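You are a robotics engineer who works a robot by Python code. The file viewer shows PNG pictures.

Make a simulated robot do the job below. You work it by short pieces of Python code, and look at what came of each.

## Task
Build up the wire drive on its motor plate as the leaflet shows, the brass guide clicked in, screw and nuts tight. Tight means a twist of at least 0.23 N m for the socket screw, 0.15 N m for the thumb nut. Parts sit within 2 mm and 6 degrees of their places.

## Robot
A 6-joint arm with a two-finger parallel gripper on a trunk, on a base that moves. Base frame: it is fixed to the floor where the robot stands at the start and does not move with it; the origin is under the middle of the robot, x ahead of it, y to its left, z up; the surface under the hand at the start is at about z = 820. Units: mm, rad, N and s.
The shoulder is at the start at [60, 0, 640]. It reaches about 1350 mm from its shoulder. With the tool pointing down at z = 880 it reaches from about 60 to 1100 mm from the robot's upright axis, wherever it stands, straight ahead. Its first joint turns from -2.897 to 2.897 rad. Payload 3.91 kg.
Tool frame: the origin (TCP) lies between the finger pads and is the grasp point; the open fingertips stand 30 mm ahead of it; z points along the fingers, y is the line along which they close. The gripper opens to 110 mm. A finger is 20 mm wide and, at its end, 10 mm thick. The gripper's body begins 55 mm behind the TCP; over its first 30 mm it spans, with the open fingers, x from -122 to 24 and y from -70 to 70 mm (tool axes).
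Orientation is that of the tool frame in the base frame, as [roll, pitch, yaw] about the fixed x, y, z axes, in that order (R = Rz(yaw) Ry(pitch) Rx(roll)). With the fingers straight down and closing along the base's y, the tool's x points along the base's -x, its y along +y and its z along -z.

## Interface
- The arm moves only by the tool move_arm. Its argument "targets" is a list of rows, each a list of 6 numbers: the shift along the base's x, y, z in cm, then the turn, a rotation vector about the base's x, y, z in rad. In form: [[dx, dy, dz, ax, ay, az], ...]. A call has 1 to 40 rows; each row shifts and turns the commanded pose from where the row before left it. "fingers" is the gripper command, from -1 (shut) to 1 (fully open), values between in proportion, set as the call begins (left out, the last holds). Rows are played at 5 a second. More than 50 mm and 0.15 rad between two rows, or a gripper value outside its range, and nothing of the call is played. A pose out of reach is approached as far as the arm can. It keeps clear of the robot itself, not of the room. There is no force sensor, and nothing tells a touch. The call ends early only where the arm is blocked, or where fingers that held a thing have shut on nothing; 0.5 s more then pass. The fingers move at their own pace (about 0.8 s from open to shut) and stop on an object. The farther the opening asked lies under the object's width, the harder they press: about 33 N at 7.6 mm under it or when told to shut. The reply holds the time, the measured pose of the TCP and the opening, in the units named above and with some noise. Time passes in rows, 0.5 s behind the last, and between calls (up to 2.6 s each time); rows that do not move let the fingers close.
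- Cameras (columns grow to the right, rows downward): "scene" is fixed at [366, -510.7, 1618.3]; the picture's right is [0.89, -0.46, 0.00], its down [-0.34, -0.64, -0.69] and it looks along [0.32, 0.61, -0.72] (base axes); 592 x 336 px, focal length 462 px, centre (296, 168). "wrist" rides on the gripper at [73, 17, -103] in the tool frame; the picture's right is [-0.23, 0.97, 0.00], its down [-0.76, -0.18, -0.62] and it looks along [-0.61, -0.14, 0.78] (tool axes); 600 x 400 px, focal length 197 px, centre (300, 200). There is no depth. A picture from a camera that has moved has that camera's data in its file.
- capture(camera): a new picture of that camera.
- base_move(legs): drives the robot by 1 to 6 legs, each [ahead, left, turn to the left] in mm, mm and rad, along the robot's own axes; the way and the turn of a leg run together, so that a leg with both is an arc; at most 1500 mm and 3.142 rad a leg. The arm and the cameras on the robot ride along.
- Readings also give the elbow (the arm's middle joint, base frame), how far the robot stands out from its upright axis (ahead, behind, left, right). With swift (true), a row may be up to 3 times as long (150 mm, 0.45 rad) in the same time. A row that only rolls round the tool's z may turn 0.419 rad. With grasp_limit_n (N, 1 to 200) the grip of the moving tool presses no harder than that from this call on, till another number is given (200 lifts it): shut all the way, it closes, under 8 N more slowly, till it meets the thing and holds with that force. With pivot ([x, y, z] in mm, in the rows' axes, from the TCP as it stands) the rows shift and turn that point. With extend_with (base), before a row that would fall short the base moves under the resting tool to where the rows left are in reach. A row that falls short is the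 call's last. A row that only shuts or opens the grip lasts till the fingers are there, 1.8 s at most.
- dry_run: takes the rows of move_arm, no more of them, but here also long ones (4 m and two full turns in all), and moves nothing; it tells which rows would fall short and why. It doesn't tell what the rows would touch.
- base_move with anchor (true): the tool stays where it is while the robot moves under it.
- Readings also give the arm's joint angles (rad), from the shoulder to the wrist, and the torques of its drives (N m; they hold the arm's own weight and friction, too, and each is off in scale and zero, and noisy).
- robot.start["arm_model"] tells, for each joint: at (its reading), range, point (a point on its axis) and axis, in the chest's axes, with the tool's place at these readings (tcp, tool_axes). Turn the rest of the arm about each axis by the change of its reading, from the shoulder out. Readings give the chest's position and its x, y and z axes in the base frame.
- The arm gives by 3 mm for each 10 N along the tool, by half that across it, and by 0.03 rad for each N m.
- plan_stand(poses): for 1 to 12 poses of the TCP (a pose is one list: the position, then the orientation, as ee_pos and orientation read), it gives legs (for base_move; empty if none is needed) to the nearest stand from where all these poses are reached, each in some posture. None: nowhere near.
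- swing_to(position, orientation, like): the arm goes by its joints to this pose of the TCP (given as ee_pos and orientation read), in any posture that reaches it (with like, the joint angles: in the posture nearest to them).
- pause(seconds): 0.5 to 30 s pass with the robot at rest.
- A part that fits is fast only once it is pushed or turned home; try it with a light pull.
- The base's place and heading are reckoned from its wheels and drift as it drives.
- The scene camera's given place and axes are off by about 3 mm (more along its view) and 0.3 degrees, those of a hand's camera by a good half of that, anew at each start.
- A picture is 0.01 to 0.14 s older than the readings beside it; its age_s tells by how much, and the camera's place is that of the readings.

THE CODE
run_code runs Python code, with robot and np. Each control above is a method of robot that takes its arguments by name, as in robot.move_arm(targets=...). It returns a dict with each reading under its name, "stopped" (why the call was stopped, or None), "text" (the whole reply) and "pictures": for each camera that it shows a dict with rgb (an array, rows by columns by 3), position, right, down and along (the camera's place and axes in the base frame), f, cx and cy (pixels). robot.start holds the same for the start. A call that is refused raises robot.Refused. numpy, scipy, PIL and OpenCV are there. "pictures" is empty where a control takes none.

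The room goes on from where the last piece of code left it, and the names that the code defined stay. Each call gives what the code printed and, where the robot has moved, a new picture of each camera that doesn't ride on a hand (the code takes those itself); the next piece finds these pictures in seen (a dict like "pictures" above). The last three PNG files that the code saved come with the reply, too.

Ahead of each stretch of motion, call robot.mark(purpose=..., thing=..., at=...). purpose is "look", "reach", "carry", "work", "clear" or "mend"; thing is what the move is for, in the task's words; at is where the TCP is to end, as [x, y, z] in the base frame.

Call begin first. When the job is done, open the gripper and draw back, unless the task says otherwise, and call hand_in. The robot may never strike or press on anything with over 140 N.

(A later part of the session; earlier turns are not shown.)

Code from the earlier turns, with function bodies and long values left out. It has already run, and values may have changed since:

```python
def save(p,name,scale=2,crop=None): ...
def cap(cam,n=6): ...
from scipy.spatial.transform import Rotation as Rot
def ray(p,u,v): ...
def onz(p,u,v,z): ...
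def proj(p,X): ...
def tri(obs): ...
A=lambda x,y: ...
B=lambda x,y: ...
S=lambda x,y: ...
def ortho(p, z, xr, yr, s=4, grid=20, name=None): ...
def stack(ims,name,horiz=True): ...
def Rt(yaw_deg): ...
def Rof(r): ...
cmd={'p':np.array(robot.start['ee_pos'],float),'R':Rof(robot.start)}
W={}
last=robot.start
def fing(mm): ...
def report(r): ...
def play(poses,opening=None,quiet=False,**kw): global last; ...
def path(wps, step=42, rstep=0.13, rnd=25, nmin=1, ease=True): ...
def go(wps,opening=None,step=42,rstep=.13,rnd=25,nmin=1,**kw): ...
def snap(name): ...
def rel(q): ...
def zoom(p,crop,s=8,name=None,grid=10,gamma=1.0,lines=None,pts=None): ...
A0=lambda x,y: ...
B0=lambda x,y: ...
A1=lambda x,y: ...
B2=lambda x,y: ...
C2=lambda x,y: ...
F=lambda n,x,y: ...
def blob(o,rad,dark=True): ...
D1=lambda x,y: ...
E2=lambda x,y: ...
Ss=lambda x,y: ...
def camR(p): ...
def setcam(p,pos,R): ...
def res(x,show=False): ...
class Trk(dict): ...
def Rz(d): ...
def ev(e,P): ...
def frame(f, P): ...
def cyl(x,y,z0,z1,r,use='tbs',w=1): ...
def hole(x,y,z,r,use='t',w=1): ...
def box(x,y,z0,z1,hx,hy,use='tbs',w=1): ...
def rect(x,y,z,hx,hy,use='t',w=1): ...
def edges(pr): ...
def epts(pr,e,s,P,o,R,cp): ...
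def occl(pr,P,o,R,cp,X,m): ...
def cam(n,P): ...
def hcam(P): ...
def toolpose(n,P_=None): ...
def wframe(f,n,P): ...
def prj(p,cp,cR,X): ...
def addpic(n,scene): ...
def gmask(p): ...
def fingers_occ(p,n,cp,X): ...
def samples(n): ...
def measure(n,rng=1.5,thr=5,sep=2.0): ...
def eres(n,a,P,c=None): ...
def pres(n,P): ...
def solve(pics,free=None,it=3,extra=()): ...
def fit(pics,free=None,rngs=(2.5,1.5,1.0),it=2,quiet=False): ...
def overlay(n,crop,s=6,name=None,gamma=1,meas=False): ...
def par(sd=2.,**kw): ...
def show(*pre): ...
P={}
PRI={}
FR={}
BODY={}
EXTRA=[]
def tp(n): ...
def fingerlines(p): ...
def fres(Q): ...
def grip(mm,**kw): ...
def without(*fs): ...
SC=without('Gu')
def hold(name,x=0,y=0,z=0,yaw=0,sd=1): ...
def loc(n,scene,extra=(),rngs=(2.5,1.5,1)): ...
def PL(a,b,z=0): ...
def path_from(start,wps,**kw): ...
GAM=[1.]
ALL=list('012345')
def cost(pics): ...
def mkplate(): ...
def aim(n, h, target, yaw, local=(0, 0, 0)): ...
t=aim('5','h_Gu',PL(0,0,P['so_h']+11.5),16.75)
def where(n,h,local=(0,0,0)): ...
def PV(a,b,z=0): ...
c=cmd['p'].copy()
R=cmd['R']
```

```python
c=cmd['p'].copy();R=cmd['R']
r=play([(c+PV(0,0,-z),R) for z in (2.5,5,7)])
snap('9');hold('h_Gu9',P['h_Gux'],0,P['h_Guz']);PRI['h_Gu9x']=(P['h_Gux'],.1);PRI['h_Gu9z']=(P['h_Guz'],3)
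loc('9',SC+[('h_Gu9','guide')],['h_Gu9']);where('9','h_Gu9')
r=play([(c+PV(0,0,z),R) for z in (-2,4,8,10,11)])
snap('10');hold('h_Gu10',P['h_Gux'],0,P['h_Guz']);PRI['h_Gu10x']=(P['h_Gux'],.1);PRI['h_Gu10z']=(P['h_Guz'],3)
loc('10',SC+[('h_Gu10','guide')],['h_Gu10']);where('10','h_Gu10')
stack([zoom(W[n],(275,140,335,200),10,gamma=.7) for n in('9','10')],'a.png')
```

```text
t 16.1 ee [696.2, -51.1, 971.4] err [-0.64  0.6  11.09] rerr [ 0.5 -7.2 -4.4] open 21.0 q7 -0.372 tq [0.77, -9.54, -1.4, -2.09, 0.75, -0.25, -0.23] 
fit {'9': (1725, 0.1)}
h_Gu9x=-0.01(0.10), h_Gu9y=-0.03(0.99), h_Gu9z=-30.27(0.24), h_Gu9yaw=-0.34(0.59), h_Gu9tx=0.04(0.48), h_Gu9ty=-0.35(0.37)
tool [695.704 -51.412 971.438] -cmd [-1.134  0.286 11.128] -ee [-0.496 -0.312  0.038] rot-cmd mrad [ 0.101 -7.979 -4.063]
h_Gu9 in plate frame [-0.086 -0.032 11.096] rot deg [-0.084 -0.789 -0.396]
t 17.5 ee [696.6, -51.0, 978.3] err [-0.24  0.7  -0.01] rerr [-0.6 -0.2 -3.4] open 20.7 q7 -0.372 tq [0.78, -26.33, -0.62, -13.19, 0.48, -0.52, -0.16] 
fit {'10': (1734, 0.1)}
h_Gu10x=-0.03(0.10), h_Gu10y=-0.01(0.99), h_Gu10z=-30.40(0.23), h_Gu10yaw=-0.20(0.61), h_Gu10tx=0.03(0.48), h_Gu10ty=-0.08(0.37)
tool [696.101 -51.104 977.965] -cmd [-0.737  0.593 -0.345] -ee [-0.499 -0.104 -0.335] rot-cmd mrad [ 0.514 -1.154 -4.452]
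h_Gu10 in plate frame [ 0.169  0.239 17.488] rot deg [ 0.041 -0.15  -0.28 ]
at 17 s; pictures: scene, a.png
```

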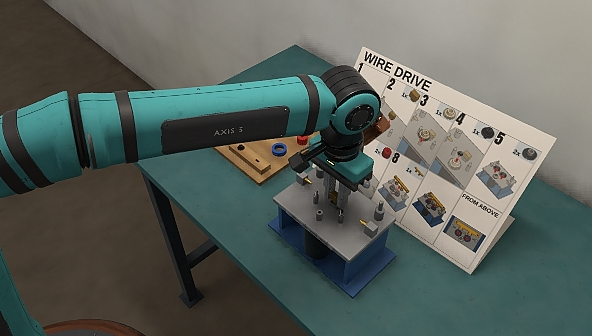

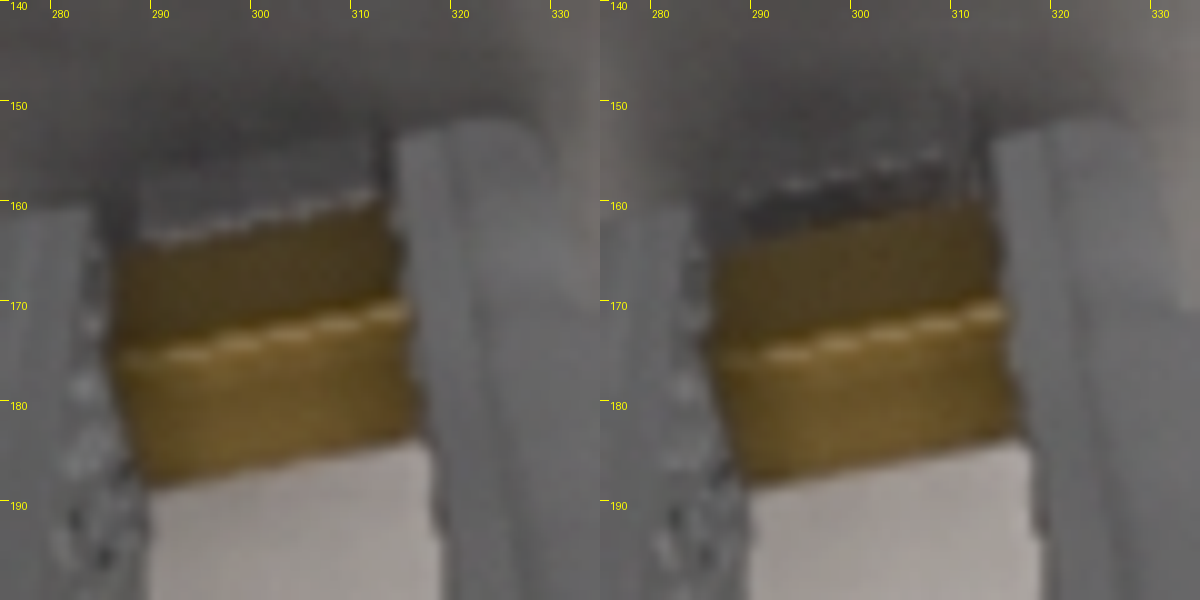

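```python
R=cmd['R'];xy=cmd['p'][:2].copy()
Z=lambda z:(np.r_[xy,z],R)
r=play([Z(z) for z in (982,985,985,982,978,974,971,968,965,962.5,962)])
def gcheck(n,z0):
    snap(n);h='h_Gu'+n;hold(h,P['h_Gux'],0,z0);PRI[h+'x']=(P['h_Gux'],.1);PRI[h+'z']=(z0,3)
    loc(n,SC+[(h,'guide')],[h]);return where(n,h)
gcheck('11',-30.4)
```

```text
t 19.8 ee [695.6, -50.9, 970.7] err [-1.24  0.8   8.7 ] rerr [-1.  -5.5 -2.4] open 20.7 q7 -0.372 tq [1.54, -13.06, -0.94, -3.63, 0.7, -0.28, -0.11] 
fit {'11': (1716, 0.11)}
h_Gu11x=-0.01(0.10), h_Gu11y=-0.02(0.99), h_Gu11z=-30.24(0.23), h_Gu11yaw=-0.32(0.59), h_Gu11tx=0.04(0.48), h_Gu11ty=-0.41(0.37)
tool [695.745 -51.415 971.361] -cmd [-1.093  0.283  9.361] -ee [ 0.145 -0.515  0.661] rot-cmd mrad [ 0.705 -6.533 -4.357]
h_Gu11 in plate frame [-0.087 -0.012 11.049] rot deg [-0.03  -0.782 -0.387]
at 20 s; pictures: scene
```

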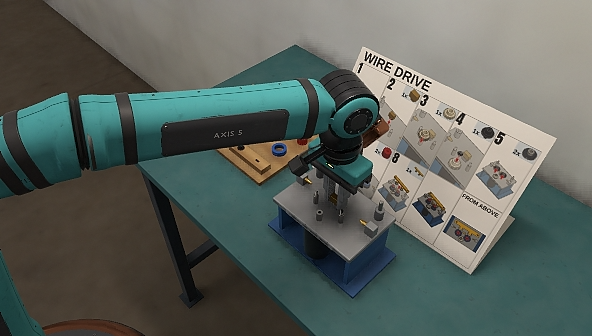

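```python
r=play([Z(z) for z in (966,970,972,973.3)])
gcheck('12',-30.4)
```

```text
t 20.9 ee [695.6, -50.9, 970.7] err [-1.24  0.8  -2.6 ] rerr [ 0.3 -3.  -2.4] open 20.7 q7 -0.372 tq [1.49, -27.02, -0.4, -13.76, 0.68, -0.59, -0.09] 
fit {'12': (1736, 0.11)}
h_Gu12x=-0.01(0.10), h_Gu12y=-0.02(0.99), h_Gu12z=-30.21(0.24), h_Gu12yaw=-0.33(0.59), h_Gu12tx=0.04(0.48), h_Gu12ty=-0.42(0.37)
tool [695.808 -51.444 971.384] -cmd [-1.03   0.253 -1.916] -ee [ 0.208 -0.544  0.684] rot-cmd mrad [ 1.006 -4.726 -4.345]
h_Gu12 in plate frame [-0.082 -0.037 11.103] rot deg [ 0.019 -0.696 -0.396]
at 21 s; pictures: scene
```

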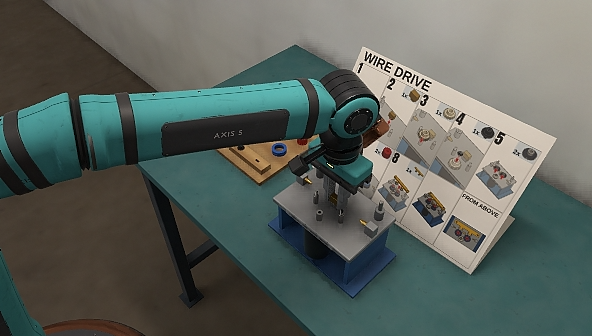

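```python
r=play([Z(974.1)])
gcheck('13',-30.4)
```

```text
t 21.2 ee [695.6, -50.9, 970.7] err [-1.24  0.8  -3.4 ] rerr [ 0.3 -3.  -2.4] open 20.7 q7 -0.372 tq [1.44, -27.24, -0.64, -15.04, 0.74, -0.74, -0.13] 
fit {'13': (1722, 0.11)}
h_Gu13x=-0.01(0.10), h_Gu13y=-0.02(0.99), h_Gu13z=-30.20(0.23), h_Gu13yaw=-0.33(0.59), h_Gu13tx=0.04(0.48), h_Gu13ty=-0.42(0.37)
tool [695.814 -51.442 971.385] -cmd [-1.024  0.256 -2.715] -ee [ 0.214 -0.542  0.685] rot-cmd mrad [ 0.968 -4.545 -4.355]
h_Gu13 in plate frame [-0.083 -0.035 11.108] rot deg [ 0.021 -0.683 -0.399]
at 21 s; pictures: scene
```

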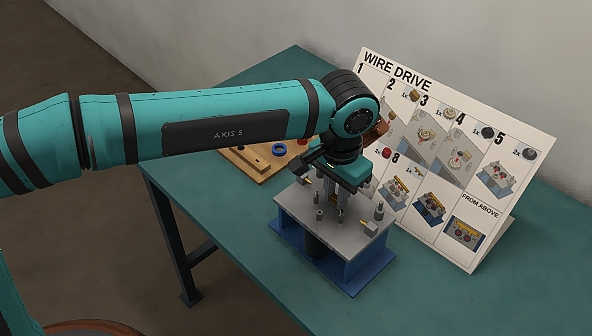

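```python
robot.mark(purpose='clear',thing='brass guide',at=[float(x) for x in PL(0,0,90)])
r=play([Z(971.7),Z(971.7)],opening=38)
par(.3,GuPa=0,GuPb=0,GuPyaw=0);par(1,GuPz=11)
FR['GuP']=('px+GuPa','py+GuPb','pz+GuPz','pyaw+GuPyaw');SC.append(('GuP','guide'))
tg=np.array([P['Wgx'],P['Wgy'],P['tz']+41.5])
robot.mark(purpose='reach',thing='white gear',at=[float(x) for x in tg])
OFF=np.array([-.9,.1,-.45]);R=Rt(16.7)
r=go([(np.r_[xy,1025],R),(PL(5,150,95),R),(tg+[0,-10,55],R),(tg+[0,0,17]-OFF,R)],rnd=35)
snap('14');loc('14',SC);ALL+=['7','14']
fit(ALL,rngs=(1.2,1));show('Wg','wg','tz','Gu');d=tp('14')
zoom(W['14'],(255,115,355,205),12,'a.png');overlay('14',(0,0,600,260),2.5,'b.png')
```

```text
t 21.9 ee [695.9, -50.5, 970.8] err [-0.94  1.2  -0.9 ] rerr [ 0.6 -4.   4.6] open 37.9 q7 -0.38 tq [1.81, -24.8, -1.09, -13.03, 0.39, -0.46, -0.13] 
t 26.0 ee [591.1, 400.5, 890.3] err [-0.53  2.08 -0.43] rerr [-0.3 -1.1  0.1] open 37.9 q7 0.356 tq [2.19, -28.39, -1.01, -12.85, 0.31, -0.57, -0.16] 
fit {'14': (1061, 0.14)}
tool [590.927 399.957 890.603] -cmd [-0.702  1.541 -0.131] -ee [-0.173 -0.543  0.303] rot-cmd mrad [ 0.052 -2.959 -0.82 ]
fit {'0': (1299, 0.07), '1': (1527, 0.07), '2': (2227, 0.1), '3': (2258, 0.11), '4': (1782, 0.13), '5': (1719, 0.09), '6': (1733, 0.1), '7': (1743, 0.11), '14': (1112, 0.11)}
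tz=831.69(0.62), wg_h=20.40(0.14), wg_r=11.01(0.02), wg_ri=6.10(0.02), wg_t=10.21(0.15), Wgx=590.76(0.37), Wgy=398.68(0.31), Gux=643.27(0.34), Guy=205.16(0.20), Guyaw=16.84(0.38), GuPa=0.00(0.00), GuPb=0.00(0.00), GuPyaw=0.00(0.00), GuPz=11.00(0.00)
tool [590.927 400.111 890.616] -cmd [-0.702  1.694 -0.118] -ee [-0.173 -0.389  0.316] rot-cmd mrad [-0.221 -2.405 -0.772]
at 26 s; pictures: scene, a.png, b.png
```

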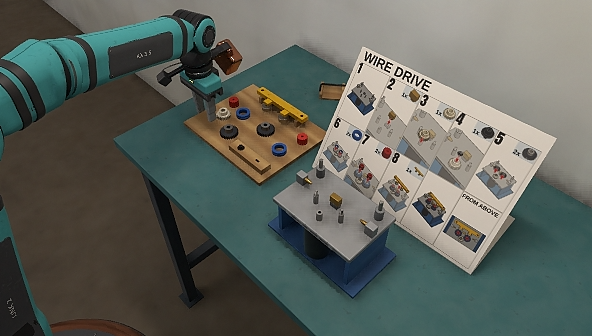

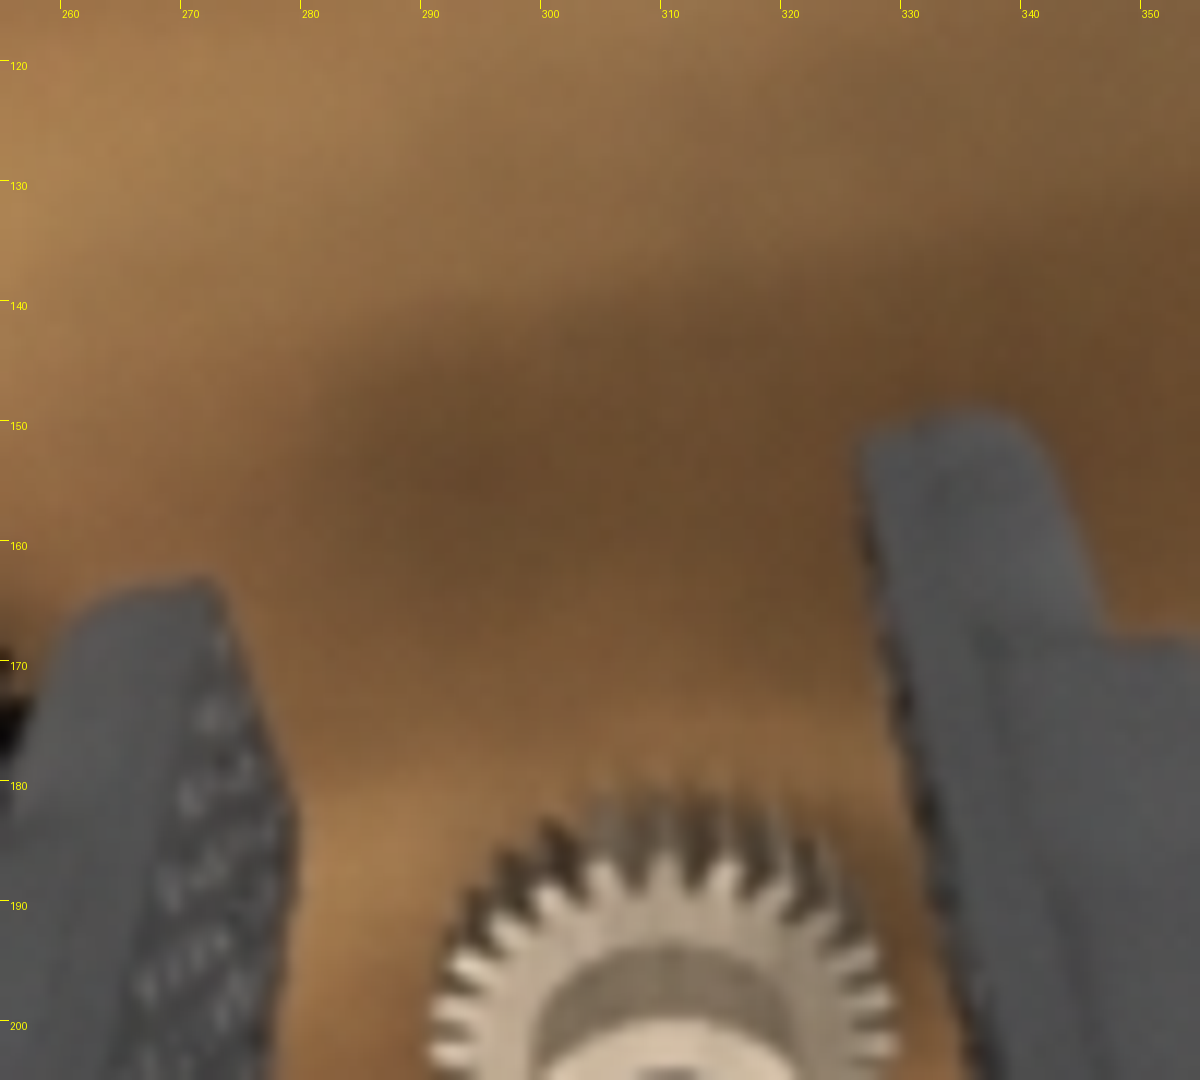

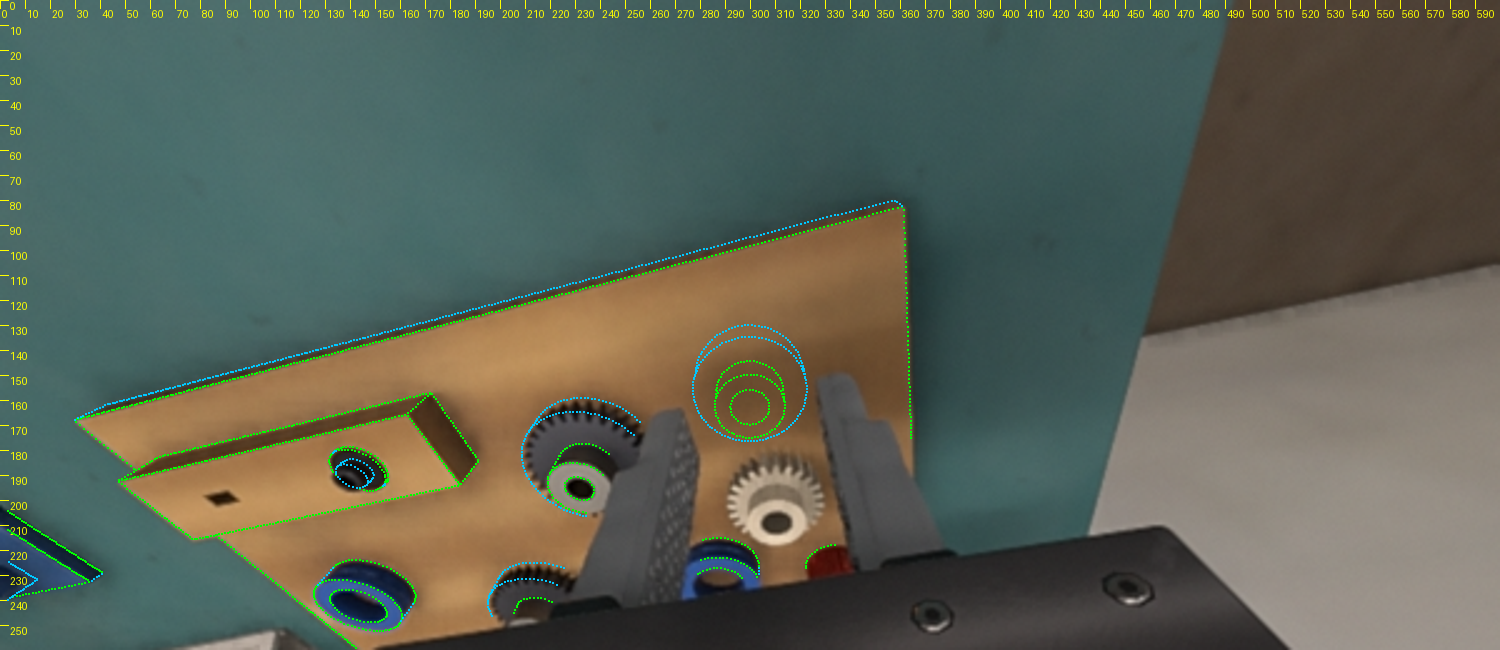

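```python
o=blob(('14',777/2.5,523/2.5),8);x=onz(W['14'],o[1],o[2],P['tz']+P['wg_h']);print(x)
par(5,Wg2x=x[0],Wg2y=x[1]);FR['Wg2']=('Wg2x','Wg2y','tz',0)
SC=without('Wg')+[('Wg2','wg')];W['14']['scene']=list(SC)
fit(['14'],lambda k:k.startswith(('c14_','Wg2')))
fit(ALL,rngs=(1.2,1));show('Wg','wg','tz','Ga','Ra','Na');d=tp('14')
overlay('14',(110,140,370,260),6,'b.png');zoom(seen['scene'],(175,50,345,190),7,'a.png')
for k in('Ga','Ra','Na'): print(k,Rz(-16.7)@[P[k+'x']-P['Wg2x'],P[k+'y']-P['Wg2y'],0])
```

```text
[638.127 411.699 852.083]
fit {'14': (1191, 0.1)}
fit {'0': (1298, 0.07), '1': (1532, 0.07), '2': (2227, 0.1), '3': (2258, 0.11), '4': (1767, 0.12), '5': (1721, 0.09), '6': (1745, 0.1), '7': (1752, 0.11), '14': (1191, 0.1)}
tz=831.68(0.62), wg_h=20.39(0.14), wg_r=11.01(0.02), wg_ri=6.09(0.02), wg_t=10.22(0.15), Wgx=590.75(0.37), Wgy=398.68(0.31), Gax=625.32(0.35), Gay=341.09(0.24), Nax=680.61(0.39), Nay=443.57(0.31), Rax=685.13(0.37), Ray=390.76(0.27), Wg2x=638.35(0.40), Wg2y=411.73(0.28)
tool [590.926 400.108 890.618] -cmd [-0.703  1.692 -0.117] -ee [-0.174 -0.392  0.318] rot-cmd mrad [-0.242 -2.315 -0.768]
Ga [-32.772 -63.92    0.   ]
Ra [ 38.787 -33.534   0.   ]
Na [49.632 18.346  0.   ]
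at 26 s; pictures: b.png, a.png
```

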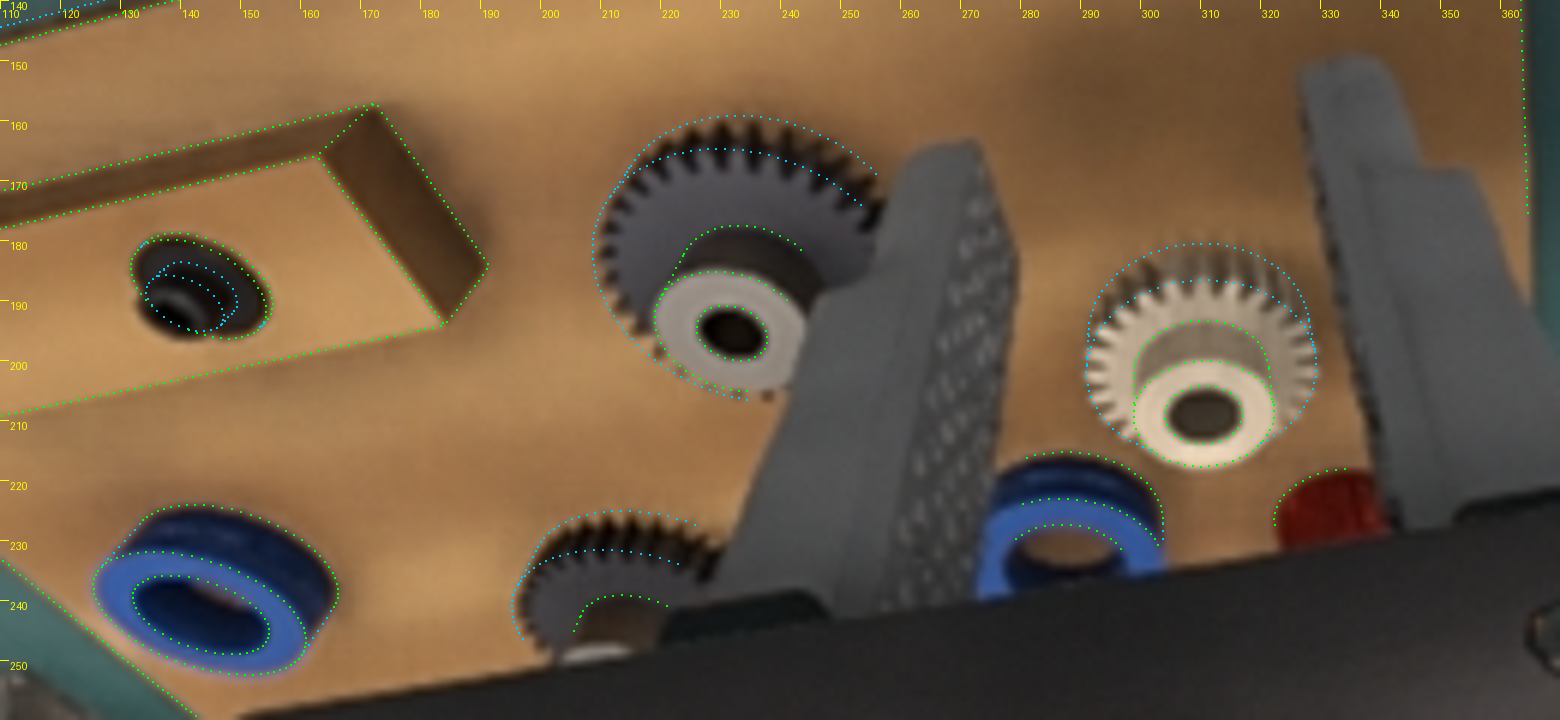

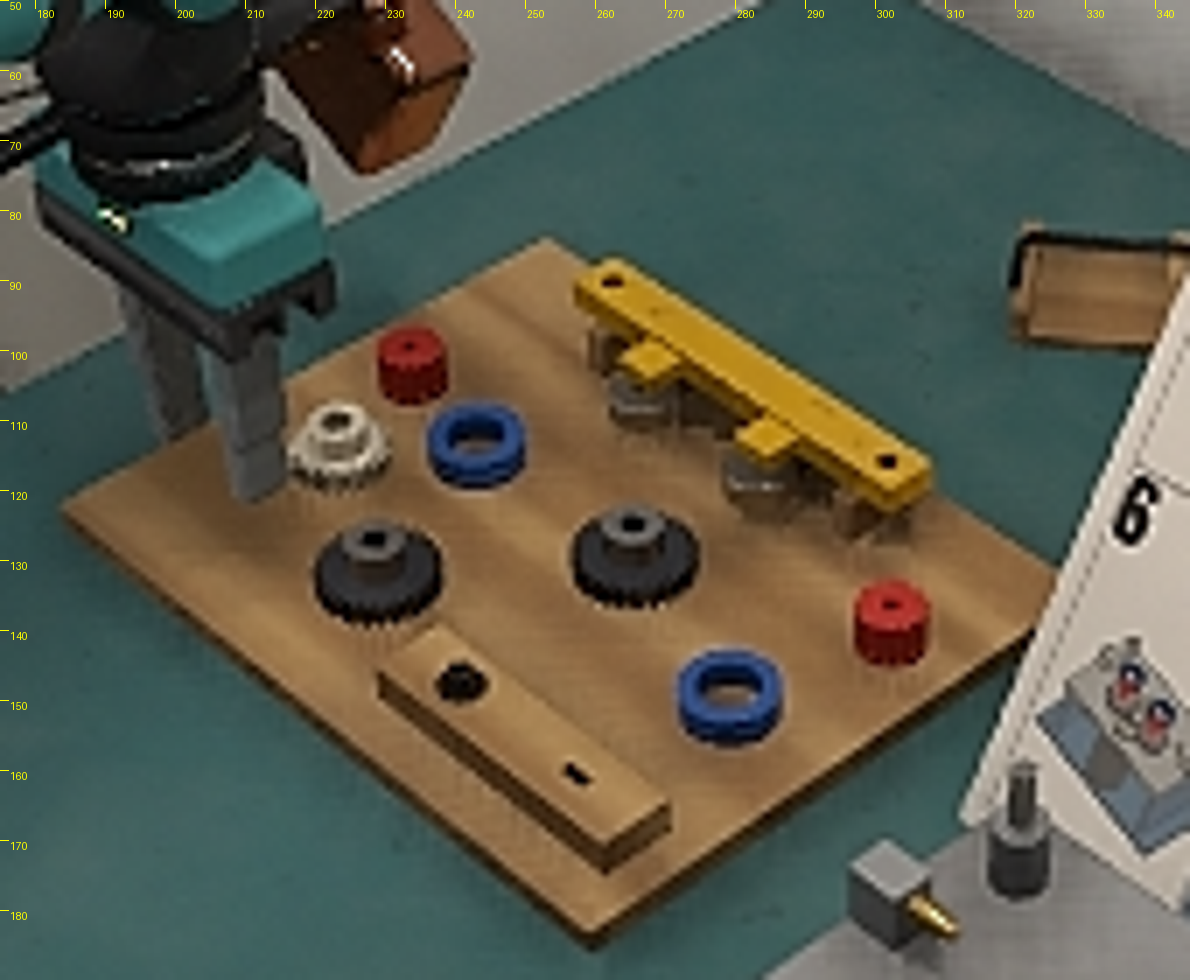

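```python
tg=np.array([P['Wg2x'],P['Wg2y'],P['tz']+42]);robot.mark(purpose='reach',thing='white gear',at=[float(x) for x in tg])
OFF=np.array([-.9,.5,-.3])
r=go([(tg+PV(-5,0,14)-OFF,R),(tg-OFF,R)],step=22,rnd=15)
snap('15');loc('15',SC,['Wg2']);print(toolpose('15')[0]-tg)
overlay('15',(235,115,375,225),8,'b.png')
```

```text
t 27.5 ee [638.8, 410.7, 874.1] err [-0.45 -0.53  0.12] rerr [-0.9  0.8  0.1] open 37.9 q7 0.328 tq [1.36, -33.23, -1.4, -12.21, 0.16, -0.61, -0.08] 
fit {'15': (1296, 0.12)}
Wg2x=638.33(0.05), Wg2y=411.70(0.04)
tool [638.148 410.985 872.971] -cmd [-1.098 -0.25  -1.009] -ee [-0.652  0.285 -1.129] rot-cmd mrad [ 0.189 -2.718 -0.58 ]
[-0.198 -0.75  -0.709]
at 27 s; pictures: scene, b.png
```

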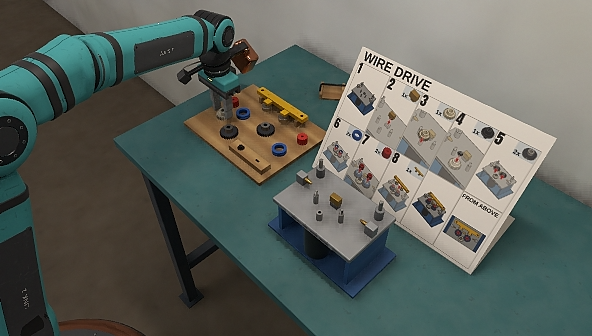

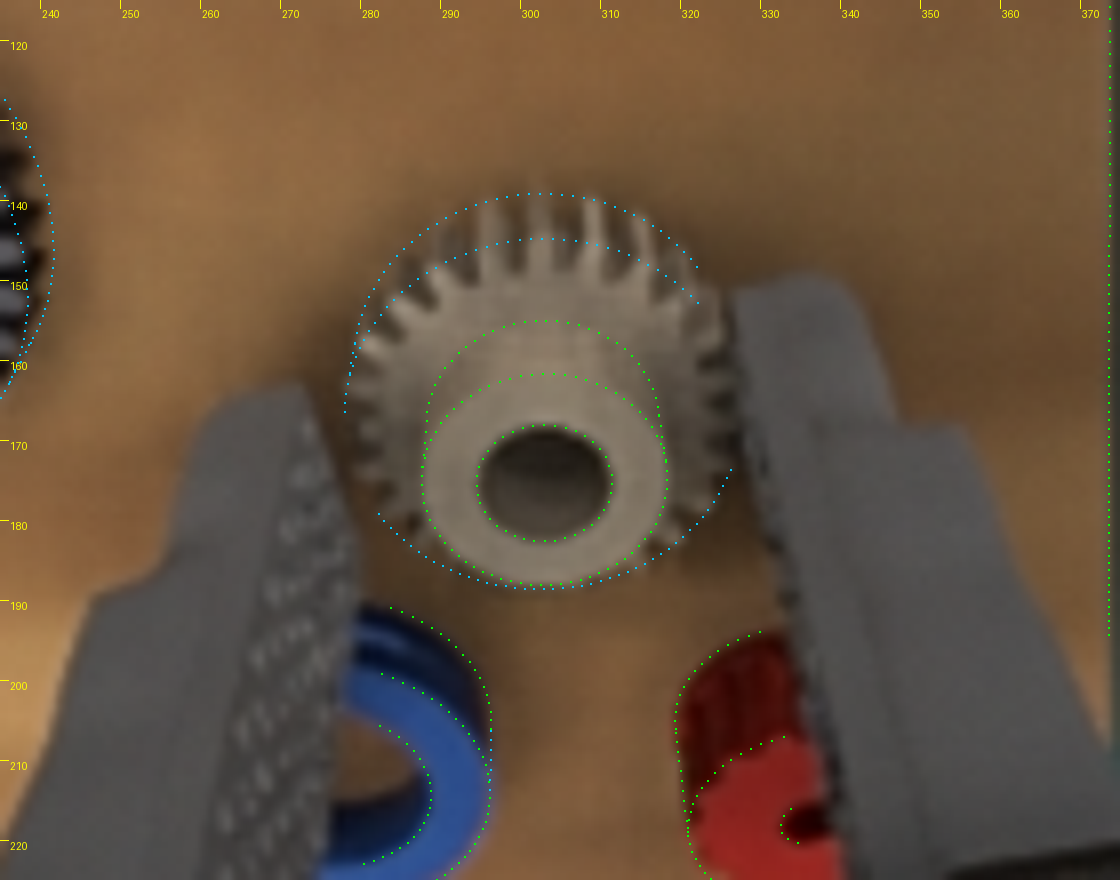

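```python
r=grip(0);snap('16');SC=without('Wg2');hold('h_Wg',0,0,-41.3)
loc('16',SC+[('h_Wg','wg')],['h_Wg'])
def onsurf(n,h,z,sd=.08): 
    return lambda Q: np.array([(wframe(h,n,Q)[0][2]-ev(z,Q))/sd])
EXTRA.append(onsurf('16','h_Wg','tz'));loc('16',SC+[('h_Wg','wg')],['h_Wg'],rngs=(1,))
def carry(lift,vias,end,Rend,drop=(14,7,3,1,0),first=(4,13),**kw):
    c=cmd['p'].copy();poses=[(c+[0,0,z],cmd['R']) for z in first]
    poses+=path_from(poses[-1] if poses else (c,cmd['R']),[(c+[0,0,lift],cmd['R'])]+vias+[(np.array(end)+[0,0,drop[0]],Rend)],rnd=35)
    poses+=[(np.array(end)+[0,0,z],Rend) for z in drop[1:]]
    return play(poses,**kw)
if 18<r['opening']<23:
    OFFP=np.array([-.95,0,-.35])
    end=PL(P['sh_a'],0,P['sh_h']+2.5)-PV(P['h_Wgx'],P['h_Wgy'],P['h_Wgz'])-OFFP
    robot.mark(purpose='carry',thing='white gear',at=[float(x) for x in PL(P['sh_a'],0,41.5)])
    r=carry(60,[(PL(-40,160,98),R),(PL(P['sh_a'],5,98),R)],end,R)
    snap('17');loc('17',SC+[('h_Wg','wg')]);ALL+=['15','16','17'];fit(ALL,rngs=(1.2,1));show('h_Wg','sh','GuP','wg');where('17','h_Wg');tp('17')
    overlay('17',(190,100,430,240),6,'b.png')
```

```text
t 28.0 ee [638.4, 411.1, 874.0] err [-0.85 -0.13  0.02] rerr [-0.9  0.8  0.1] open 20.5 q7 0.33 tq [1.15, -31.74, -0.27, -12.01, 0.47, -0.53, -0.17] 
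fit {'16': (1207, 0.11)}
h_Wgx=0.52(0.33), h_Wgy=0.06(0.18), h_Wgz=-41.03(0.46), h_Wgyaw=0.00(0.99), h_Wgtx=0.04(0.45), h_Wgty=-0.00(0.40)
tool [637.594 411.308 873.005] -cmd [-1.652  0.074 -0.975] -ee [-0.806  0.208 -0.995] rot-cmd mrad [ 0.29  -2.909 -0.431]
fit {'16': (1207, 0.11)}
h_Wgx=0.70(0.16), h_Wgy=0.02(0.17), h_Wgz=-41.31(0.09), h_Wgyaw=0.00(0.99), h_Wgtx=0.03(0.45), h_Wgty=-0.05(0.39)
tool [637.599 411.306 872.999] -cmd [-1.647  0.072 -0.98 ] -ee [-0.801  0.206 -1.001] rot-cmd mrad [ 0.286 -2.937 -0.444]
t 33.4 ee [653.2, -62.6, 993.2] err [-0.49  1.75 -0.65] rerr [-0.9  0.8  0.1] open 20.5 q7 -0.4 tq [1.1, -21.88, -1.22, -13.13, 0.36, -0.56, -0.12] 
fit {'17': (1614, 0.12)}
tool [652.736 -64.254 993.027] -cmd [-0.956  0.092 -0.824] -ee [-0.464 -1.654 -0.173] rot-cmd mrad [-0.575 -0.488 -1.048]
fit {'0': (1298, 0.08), '1': (1531, 0.08), '2': (2222, 0.11), '3': (2258, 0.12), '4': (1762, 0.14), '5': (1714, 0.09), '6': (1752, 0.11), '7': (1758, 0.11), '14': (1189, 0.09), '15': (1304, 0.11), '16': (1213, 0.09), '17': (1605, 0.12)}
sh_a=-44.51(0.08), sh_h=19.74(0.14), sh_r=6.03(0.02), sh_ri=2.97(0.02), wg_h=20.35(0.12), wg_r=11.01(0.02), wg_ri=6.11(0.02), wg_t=10.18(0.13), GuPa=-0.03(0.28), GuPb=0.02(0.13), GuPyaw=0.01(0.29), GuPz=10.87(0.38), h_Wgx=0.68(0.29), h_Wgy=0.08(0.16), h_Wgz=-41.26(0.50), h_Wgyaw=0.00(0.99), h_Wgtx=0.18(0.40), h_Wgty=-0.01(0.32)
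h_Wg in plate frame [-44.345   0.067  21.513] rot deg [ 0.147 -0.006 -0.067]
tool [652.901 -63.971 993.05 ] -cmd [-0.79   0.375 -0.801] -ee [-0.299 -1.371 -0.15 ] rot-cmd mrad [-0.57  -0.17  -0.836]
at 33 s; pictures: scene, b.png
```

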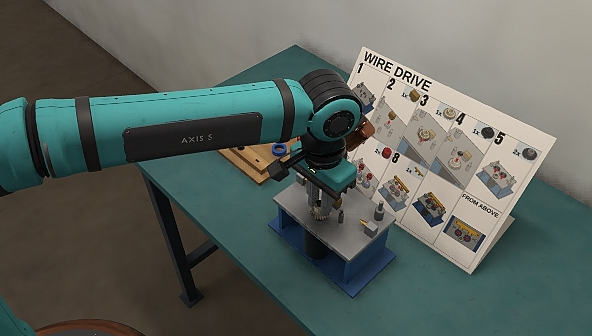

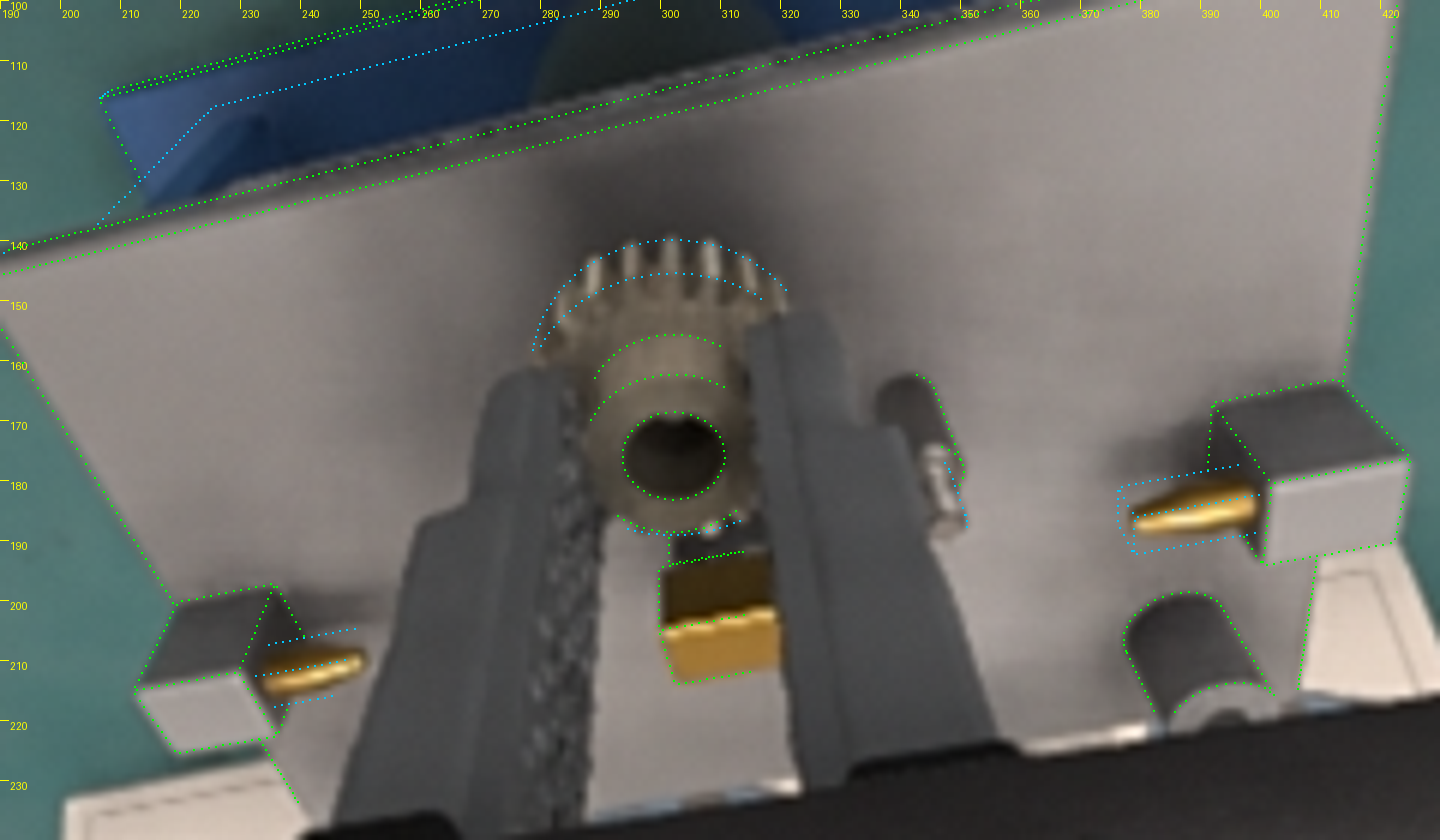

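```python
c=cmd['p'].copy()
r=play([(c+PV(-.15,-.05,-z),R) for z in (1,2.5,4,6)])
def look(n,h,b,**kw):
    snap(n);loc(n,SC+[(h,b)],**kw);return where(n,h)
look('18','h_Wg','wg')
```

```text
t 34.8 ee [652.8, -63.8, 988.7] err [-0.76  0.64  0.85] rerr [-0.9  0.8  0.1] open 20.5 q7 -0.4 tq [1.73, -22.19, -1.01, -12.46, 0.37, -0.45, -0.21] 
fit {'18': (1579, 0.12)}
tool [652.815 -64.237 987.826] -cmd [-0.747  0.199 -0.025] -ee [ 0.015 -0.437 -0.874] rot-cmd mrad [ 0.037 -0.389 -0.793]
h_Wg in plate frame [-44.489  -0.143  16.289] rot deg [ 0.176 -0.028 -0.065]
at 35 s; pictures: scene
```

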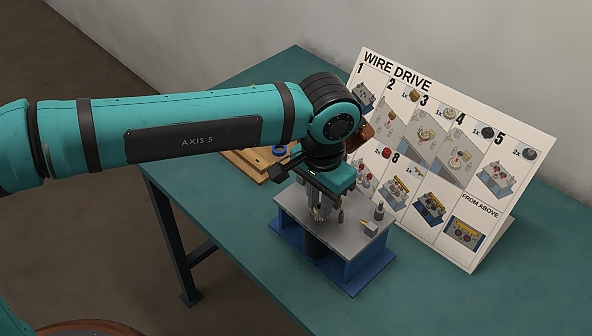

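```python
c=cmd['p'].copy()
r=play([(c+PV(0,.1,-z),R) for z in (3,7,11,15,18,19.5)])
look('19','h_Wg','wg');overlay('19',(190,100,430,240),6,'b.png')
```

```text
t 36.3 ee [652.9, -64.0, 970.8] err [-0.63  0.34  2.45] rerr [-0.9  0.8  0.1] open 20.5 q7 -0.4 tq [1.35, -17.08, -1.06, -10.1, 0.62, -0.37, -0.16] 
fit {'19': (1572, 0.14)}
tool [652.796 -63.978 971.246] -cmd [-0.737  0.363  2.895] -ee [-0.104  0.022  0.446] rot-cmd mrad [-0.221 -1.056 -0.255]
h_Wg in plate frame [-44.409   0.094  -0.29 ] rot deg [ 0.151 -0.06  -0.034]
at 36 s; pictures: scene, b.png
```

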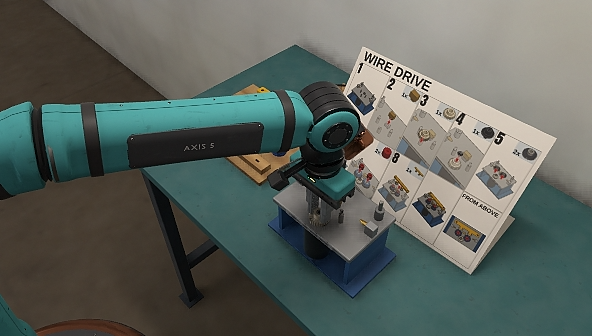

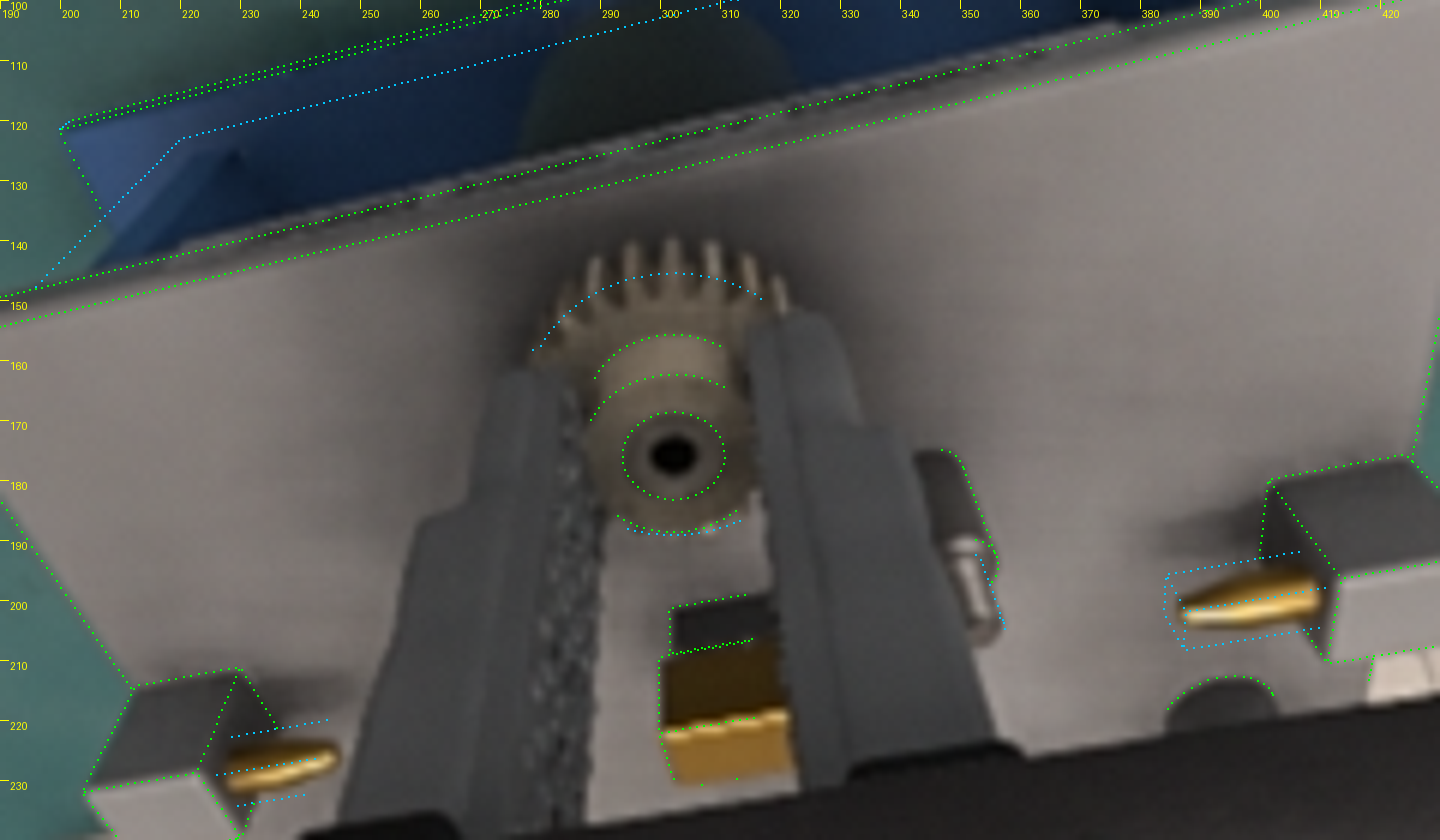

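```python
robot.mark(purpose='clear',thing='white gear',at=[float(x) for x in PL(P['sh_a'],0,90)])
c=cmd['p'].copy()
r=play([(c+[0,0,3],R)],opening=32)
par(.3,WgPz=0);FR['WgP']=('px+sh_a*0.9579','py+sh_a*0.2871','pz+WgPz',0);SC.append(('WgP','wg'))
par(2,sc_t=1.6,sc_h=7.5,sc_r2=4.8)
BODY['screw']=[dict(cyl(0,0,0,'sc_t','sc_r','tb')),dict(cyl(0,0,'sc_t','sc_h','sc_r2','tbs',.5))]
tg=np.array([P['Scx'],P['Scy'],P['tz']+P['ra_h']+32])
robot.mark(purpose='reach',thing='socket screw',at=[float(x) for x in tg])
OFF=np.array([-1.,.2,-.5])
r=carry(52,[(PL(-50,130,88),R),(tg+PV(0,-15,70),R)],tg+[0,0,14]-OFF,R,drop=(8,3,0),first=(),opening=30)
snap('20');loc('20',SC);ALL+=['19','20'];EXTRA.append(onsurf('19','h_Wg','pz'));fit(ALL,rngs=(1.2,1));show('Sc','sc','tz','ra_h');tp('20')
stack([zoom(W['20'],(275,135,325,185),14,gamma=.5),overlay('20',(275,135,325,185),14,gamma=.5)],'a.png')
stack([zoom(W['14'],(120,165,170,215),14,gamma=.5),overlay('14',(120,165,170,215),14,gamma=.5)],'b.png')
stack([zoom(W['4'],(358,125,408,175),14,gamma=.5),overlay('4',(358,125,408,175),14,gamma=.5)],'c.png')
```

```text
t 37.4 ee [652.7, -63.0, 971.3] err [-0.83  1.34 -0.05] rerr [1.9 2.7 1.1] open 30.1 q7 -0.398 tq [2.11, -21.53, 0.36, -12.74, 0.42, -0.56, -0.14] 
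t 41.3 ee [625.2, 263.7, 894.0] err [-1.67  1.53 -0.57] rerr [ 1.4 -2.7  0.1] open 30.1 q7 0.145 tq [1.74, -25.39, -0.81, -12.37, 0.35, -0.45, -0.19] 
fit {'20': (1397, 0.12)}
tool [625.61  263.169 894.263] -cmd [-1.263  1.002 -0.303] -ee [ 0.41  -0.531  0.263] rot-cmd mrad [-0.114 -1.337  0.497]
fit {'0': (1292, 0.08), '1': (1531, 0.08), '2': (2199, 0.11), '3': (2265, 0.12), '4': (1777, 0.14), '5': (1737, 0.09), '6': (1750, 0.11), '7': (1744, 0.11), '14': (1214, 0.09), '15': (1351, 0.11), '16': (1258, 0.09), '17': (1623, 0.12), '19': (1582, 0.14), '20': (1398, 0.12)}
tz=832.13(0.51), ra_h=15.87(0.03), ra_hx=14.88(0.02), ra_hy=59.77(0.04), sc_r=8.80(0.03), sc_t=1.92(0.07), sc_h=7.88(0.05), sc_r2=4.74(0.04), Scx=625.83(0.29), Scy=262.39(0.16)
tool [625.612 263.192 894.187] -cmd [-1.26   1.025 -0.378] -ee [ 0.412 -0.508  0.187] rot-cmd mrad [-0.078 -1.276  0.545]
at 41 s; pictures: scene, a.png, b.png, c.png
```

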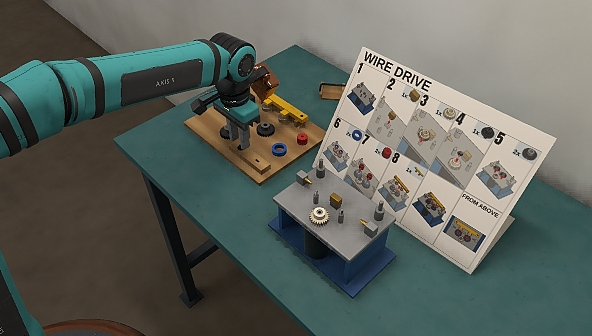

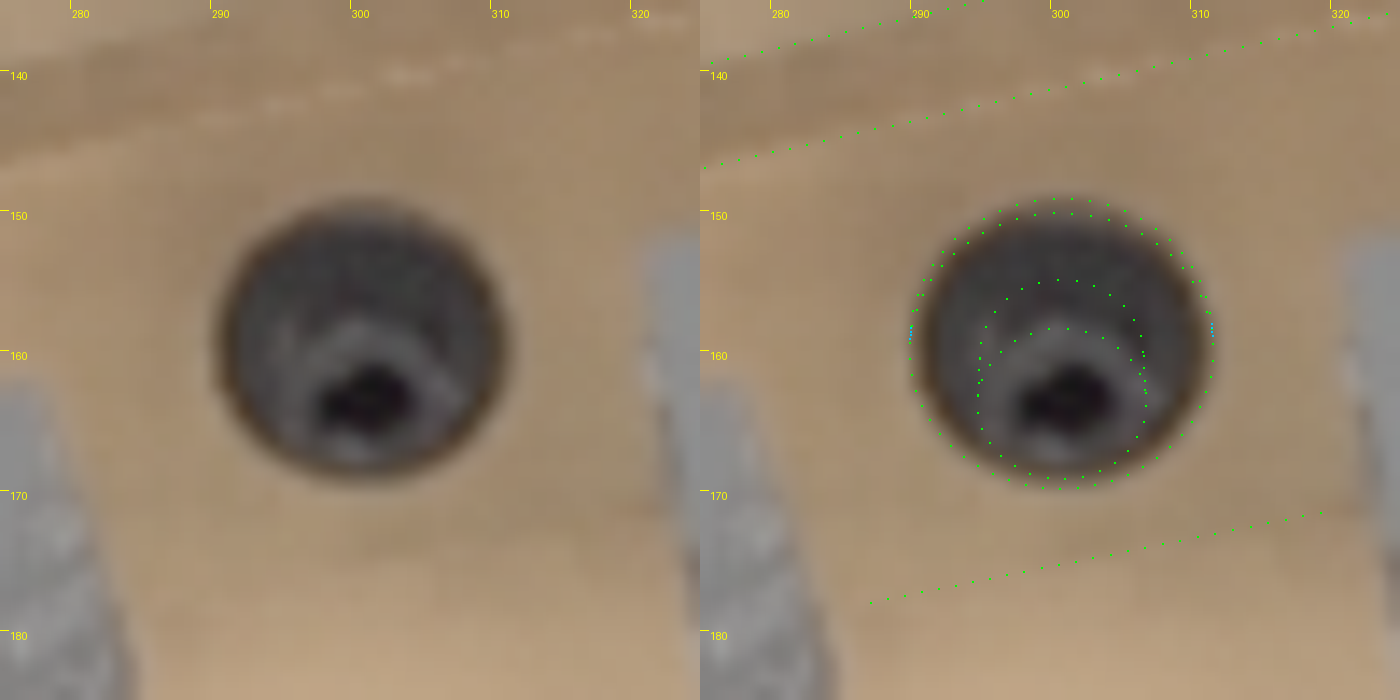

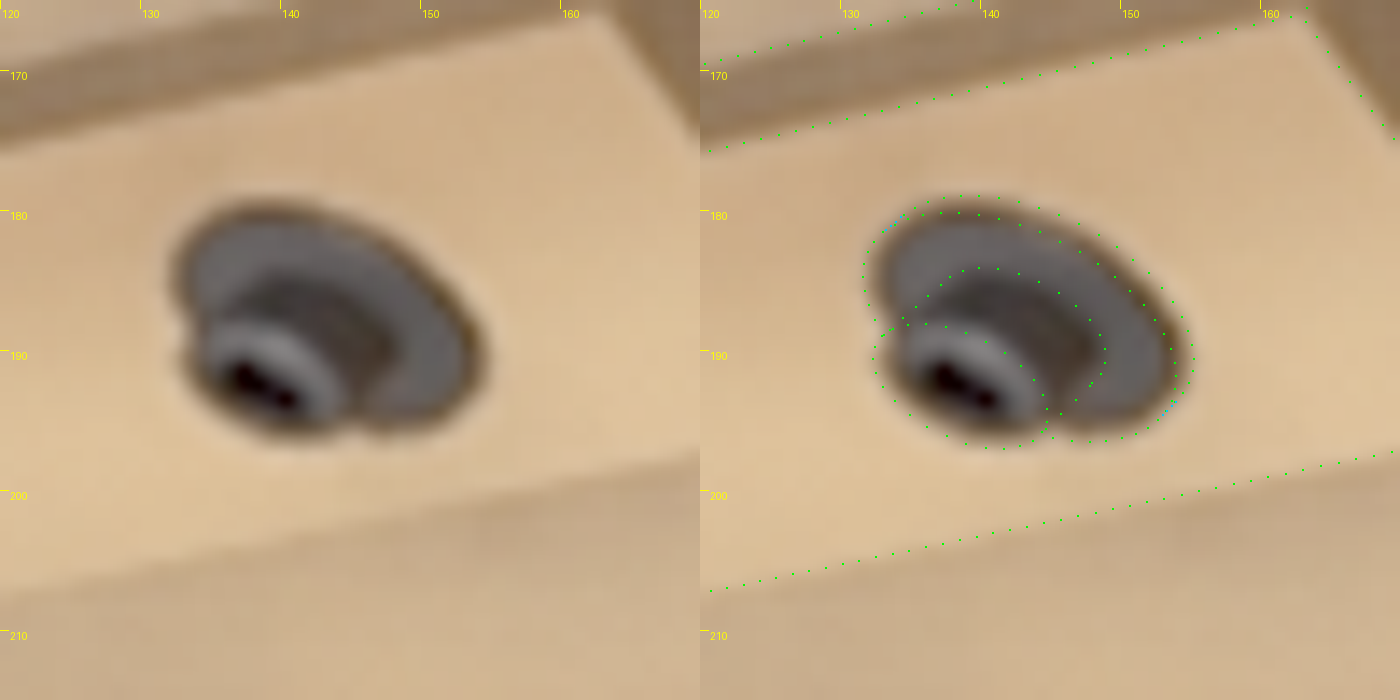

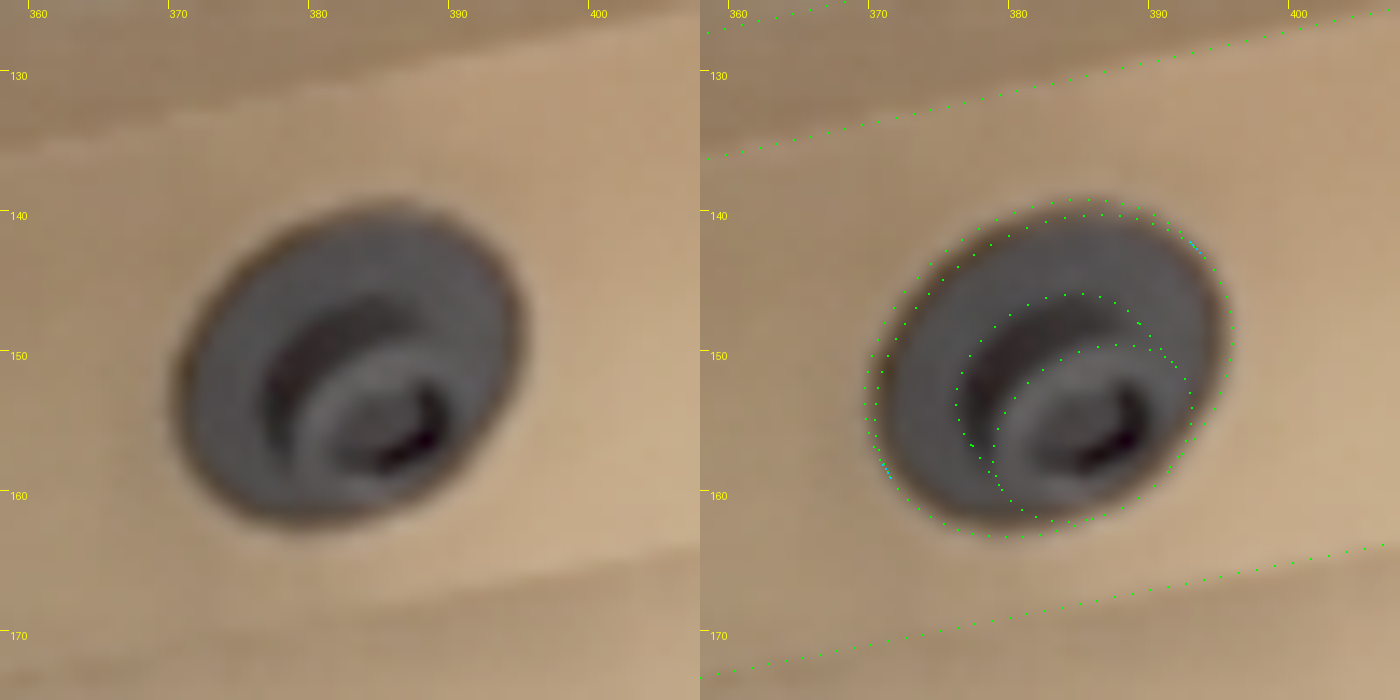

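```python
tg=np.array([P['Scx'],P['Scy'],P['tz']+P['ra_h']+32.9]);OFF=np.array([-1.3,.7,-.4])
r=play([(tg-OFF+[0,0,z],R) for z in (9,4,1,0)],opening=22)
snap('21');loc('21',SC,['Sc']);print(toolpose('21')[0]-tg, last['elbow'])
```

```text
t 42.5 ee [627.6, 261.7, 881.2] err [ 0.47  0.01 -0.1 ] rerr [-1.2 -1.4  0.1] open 22.4 q7 0.143 tq [1.23, -24.96, -0.34, -12.63, 0.32, -0.58, -0.03] 
fit {'21': (1292, 0.16)}
Scx=625.95(0.13), Scy=262.42(0.09)
tool [626.191 261.305 881.522] -cmd [-0.941 -0.387  0.219] -ee [-1.409 -0.395  0.322] rot-cmd mrad [-1.205 -0.679  0.119]
[ 0.359 -1.087  0.619] [141.3, 35.0, 1229.3]
at 42 s; pictures: scene
```

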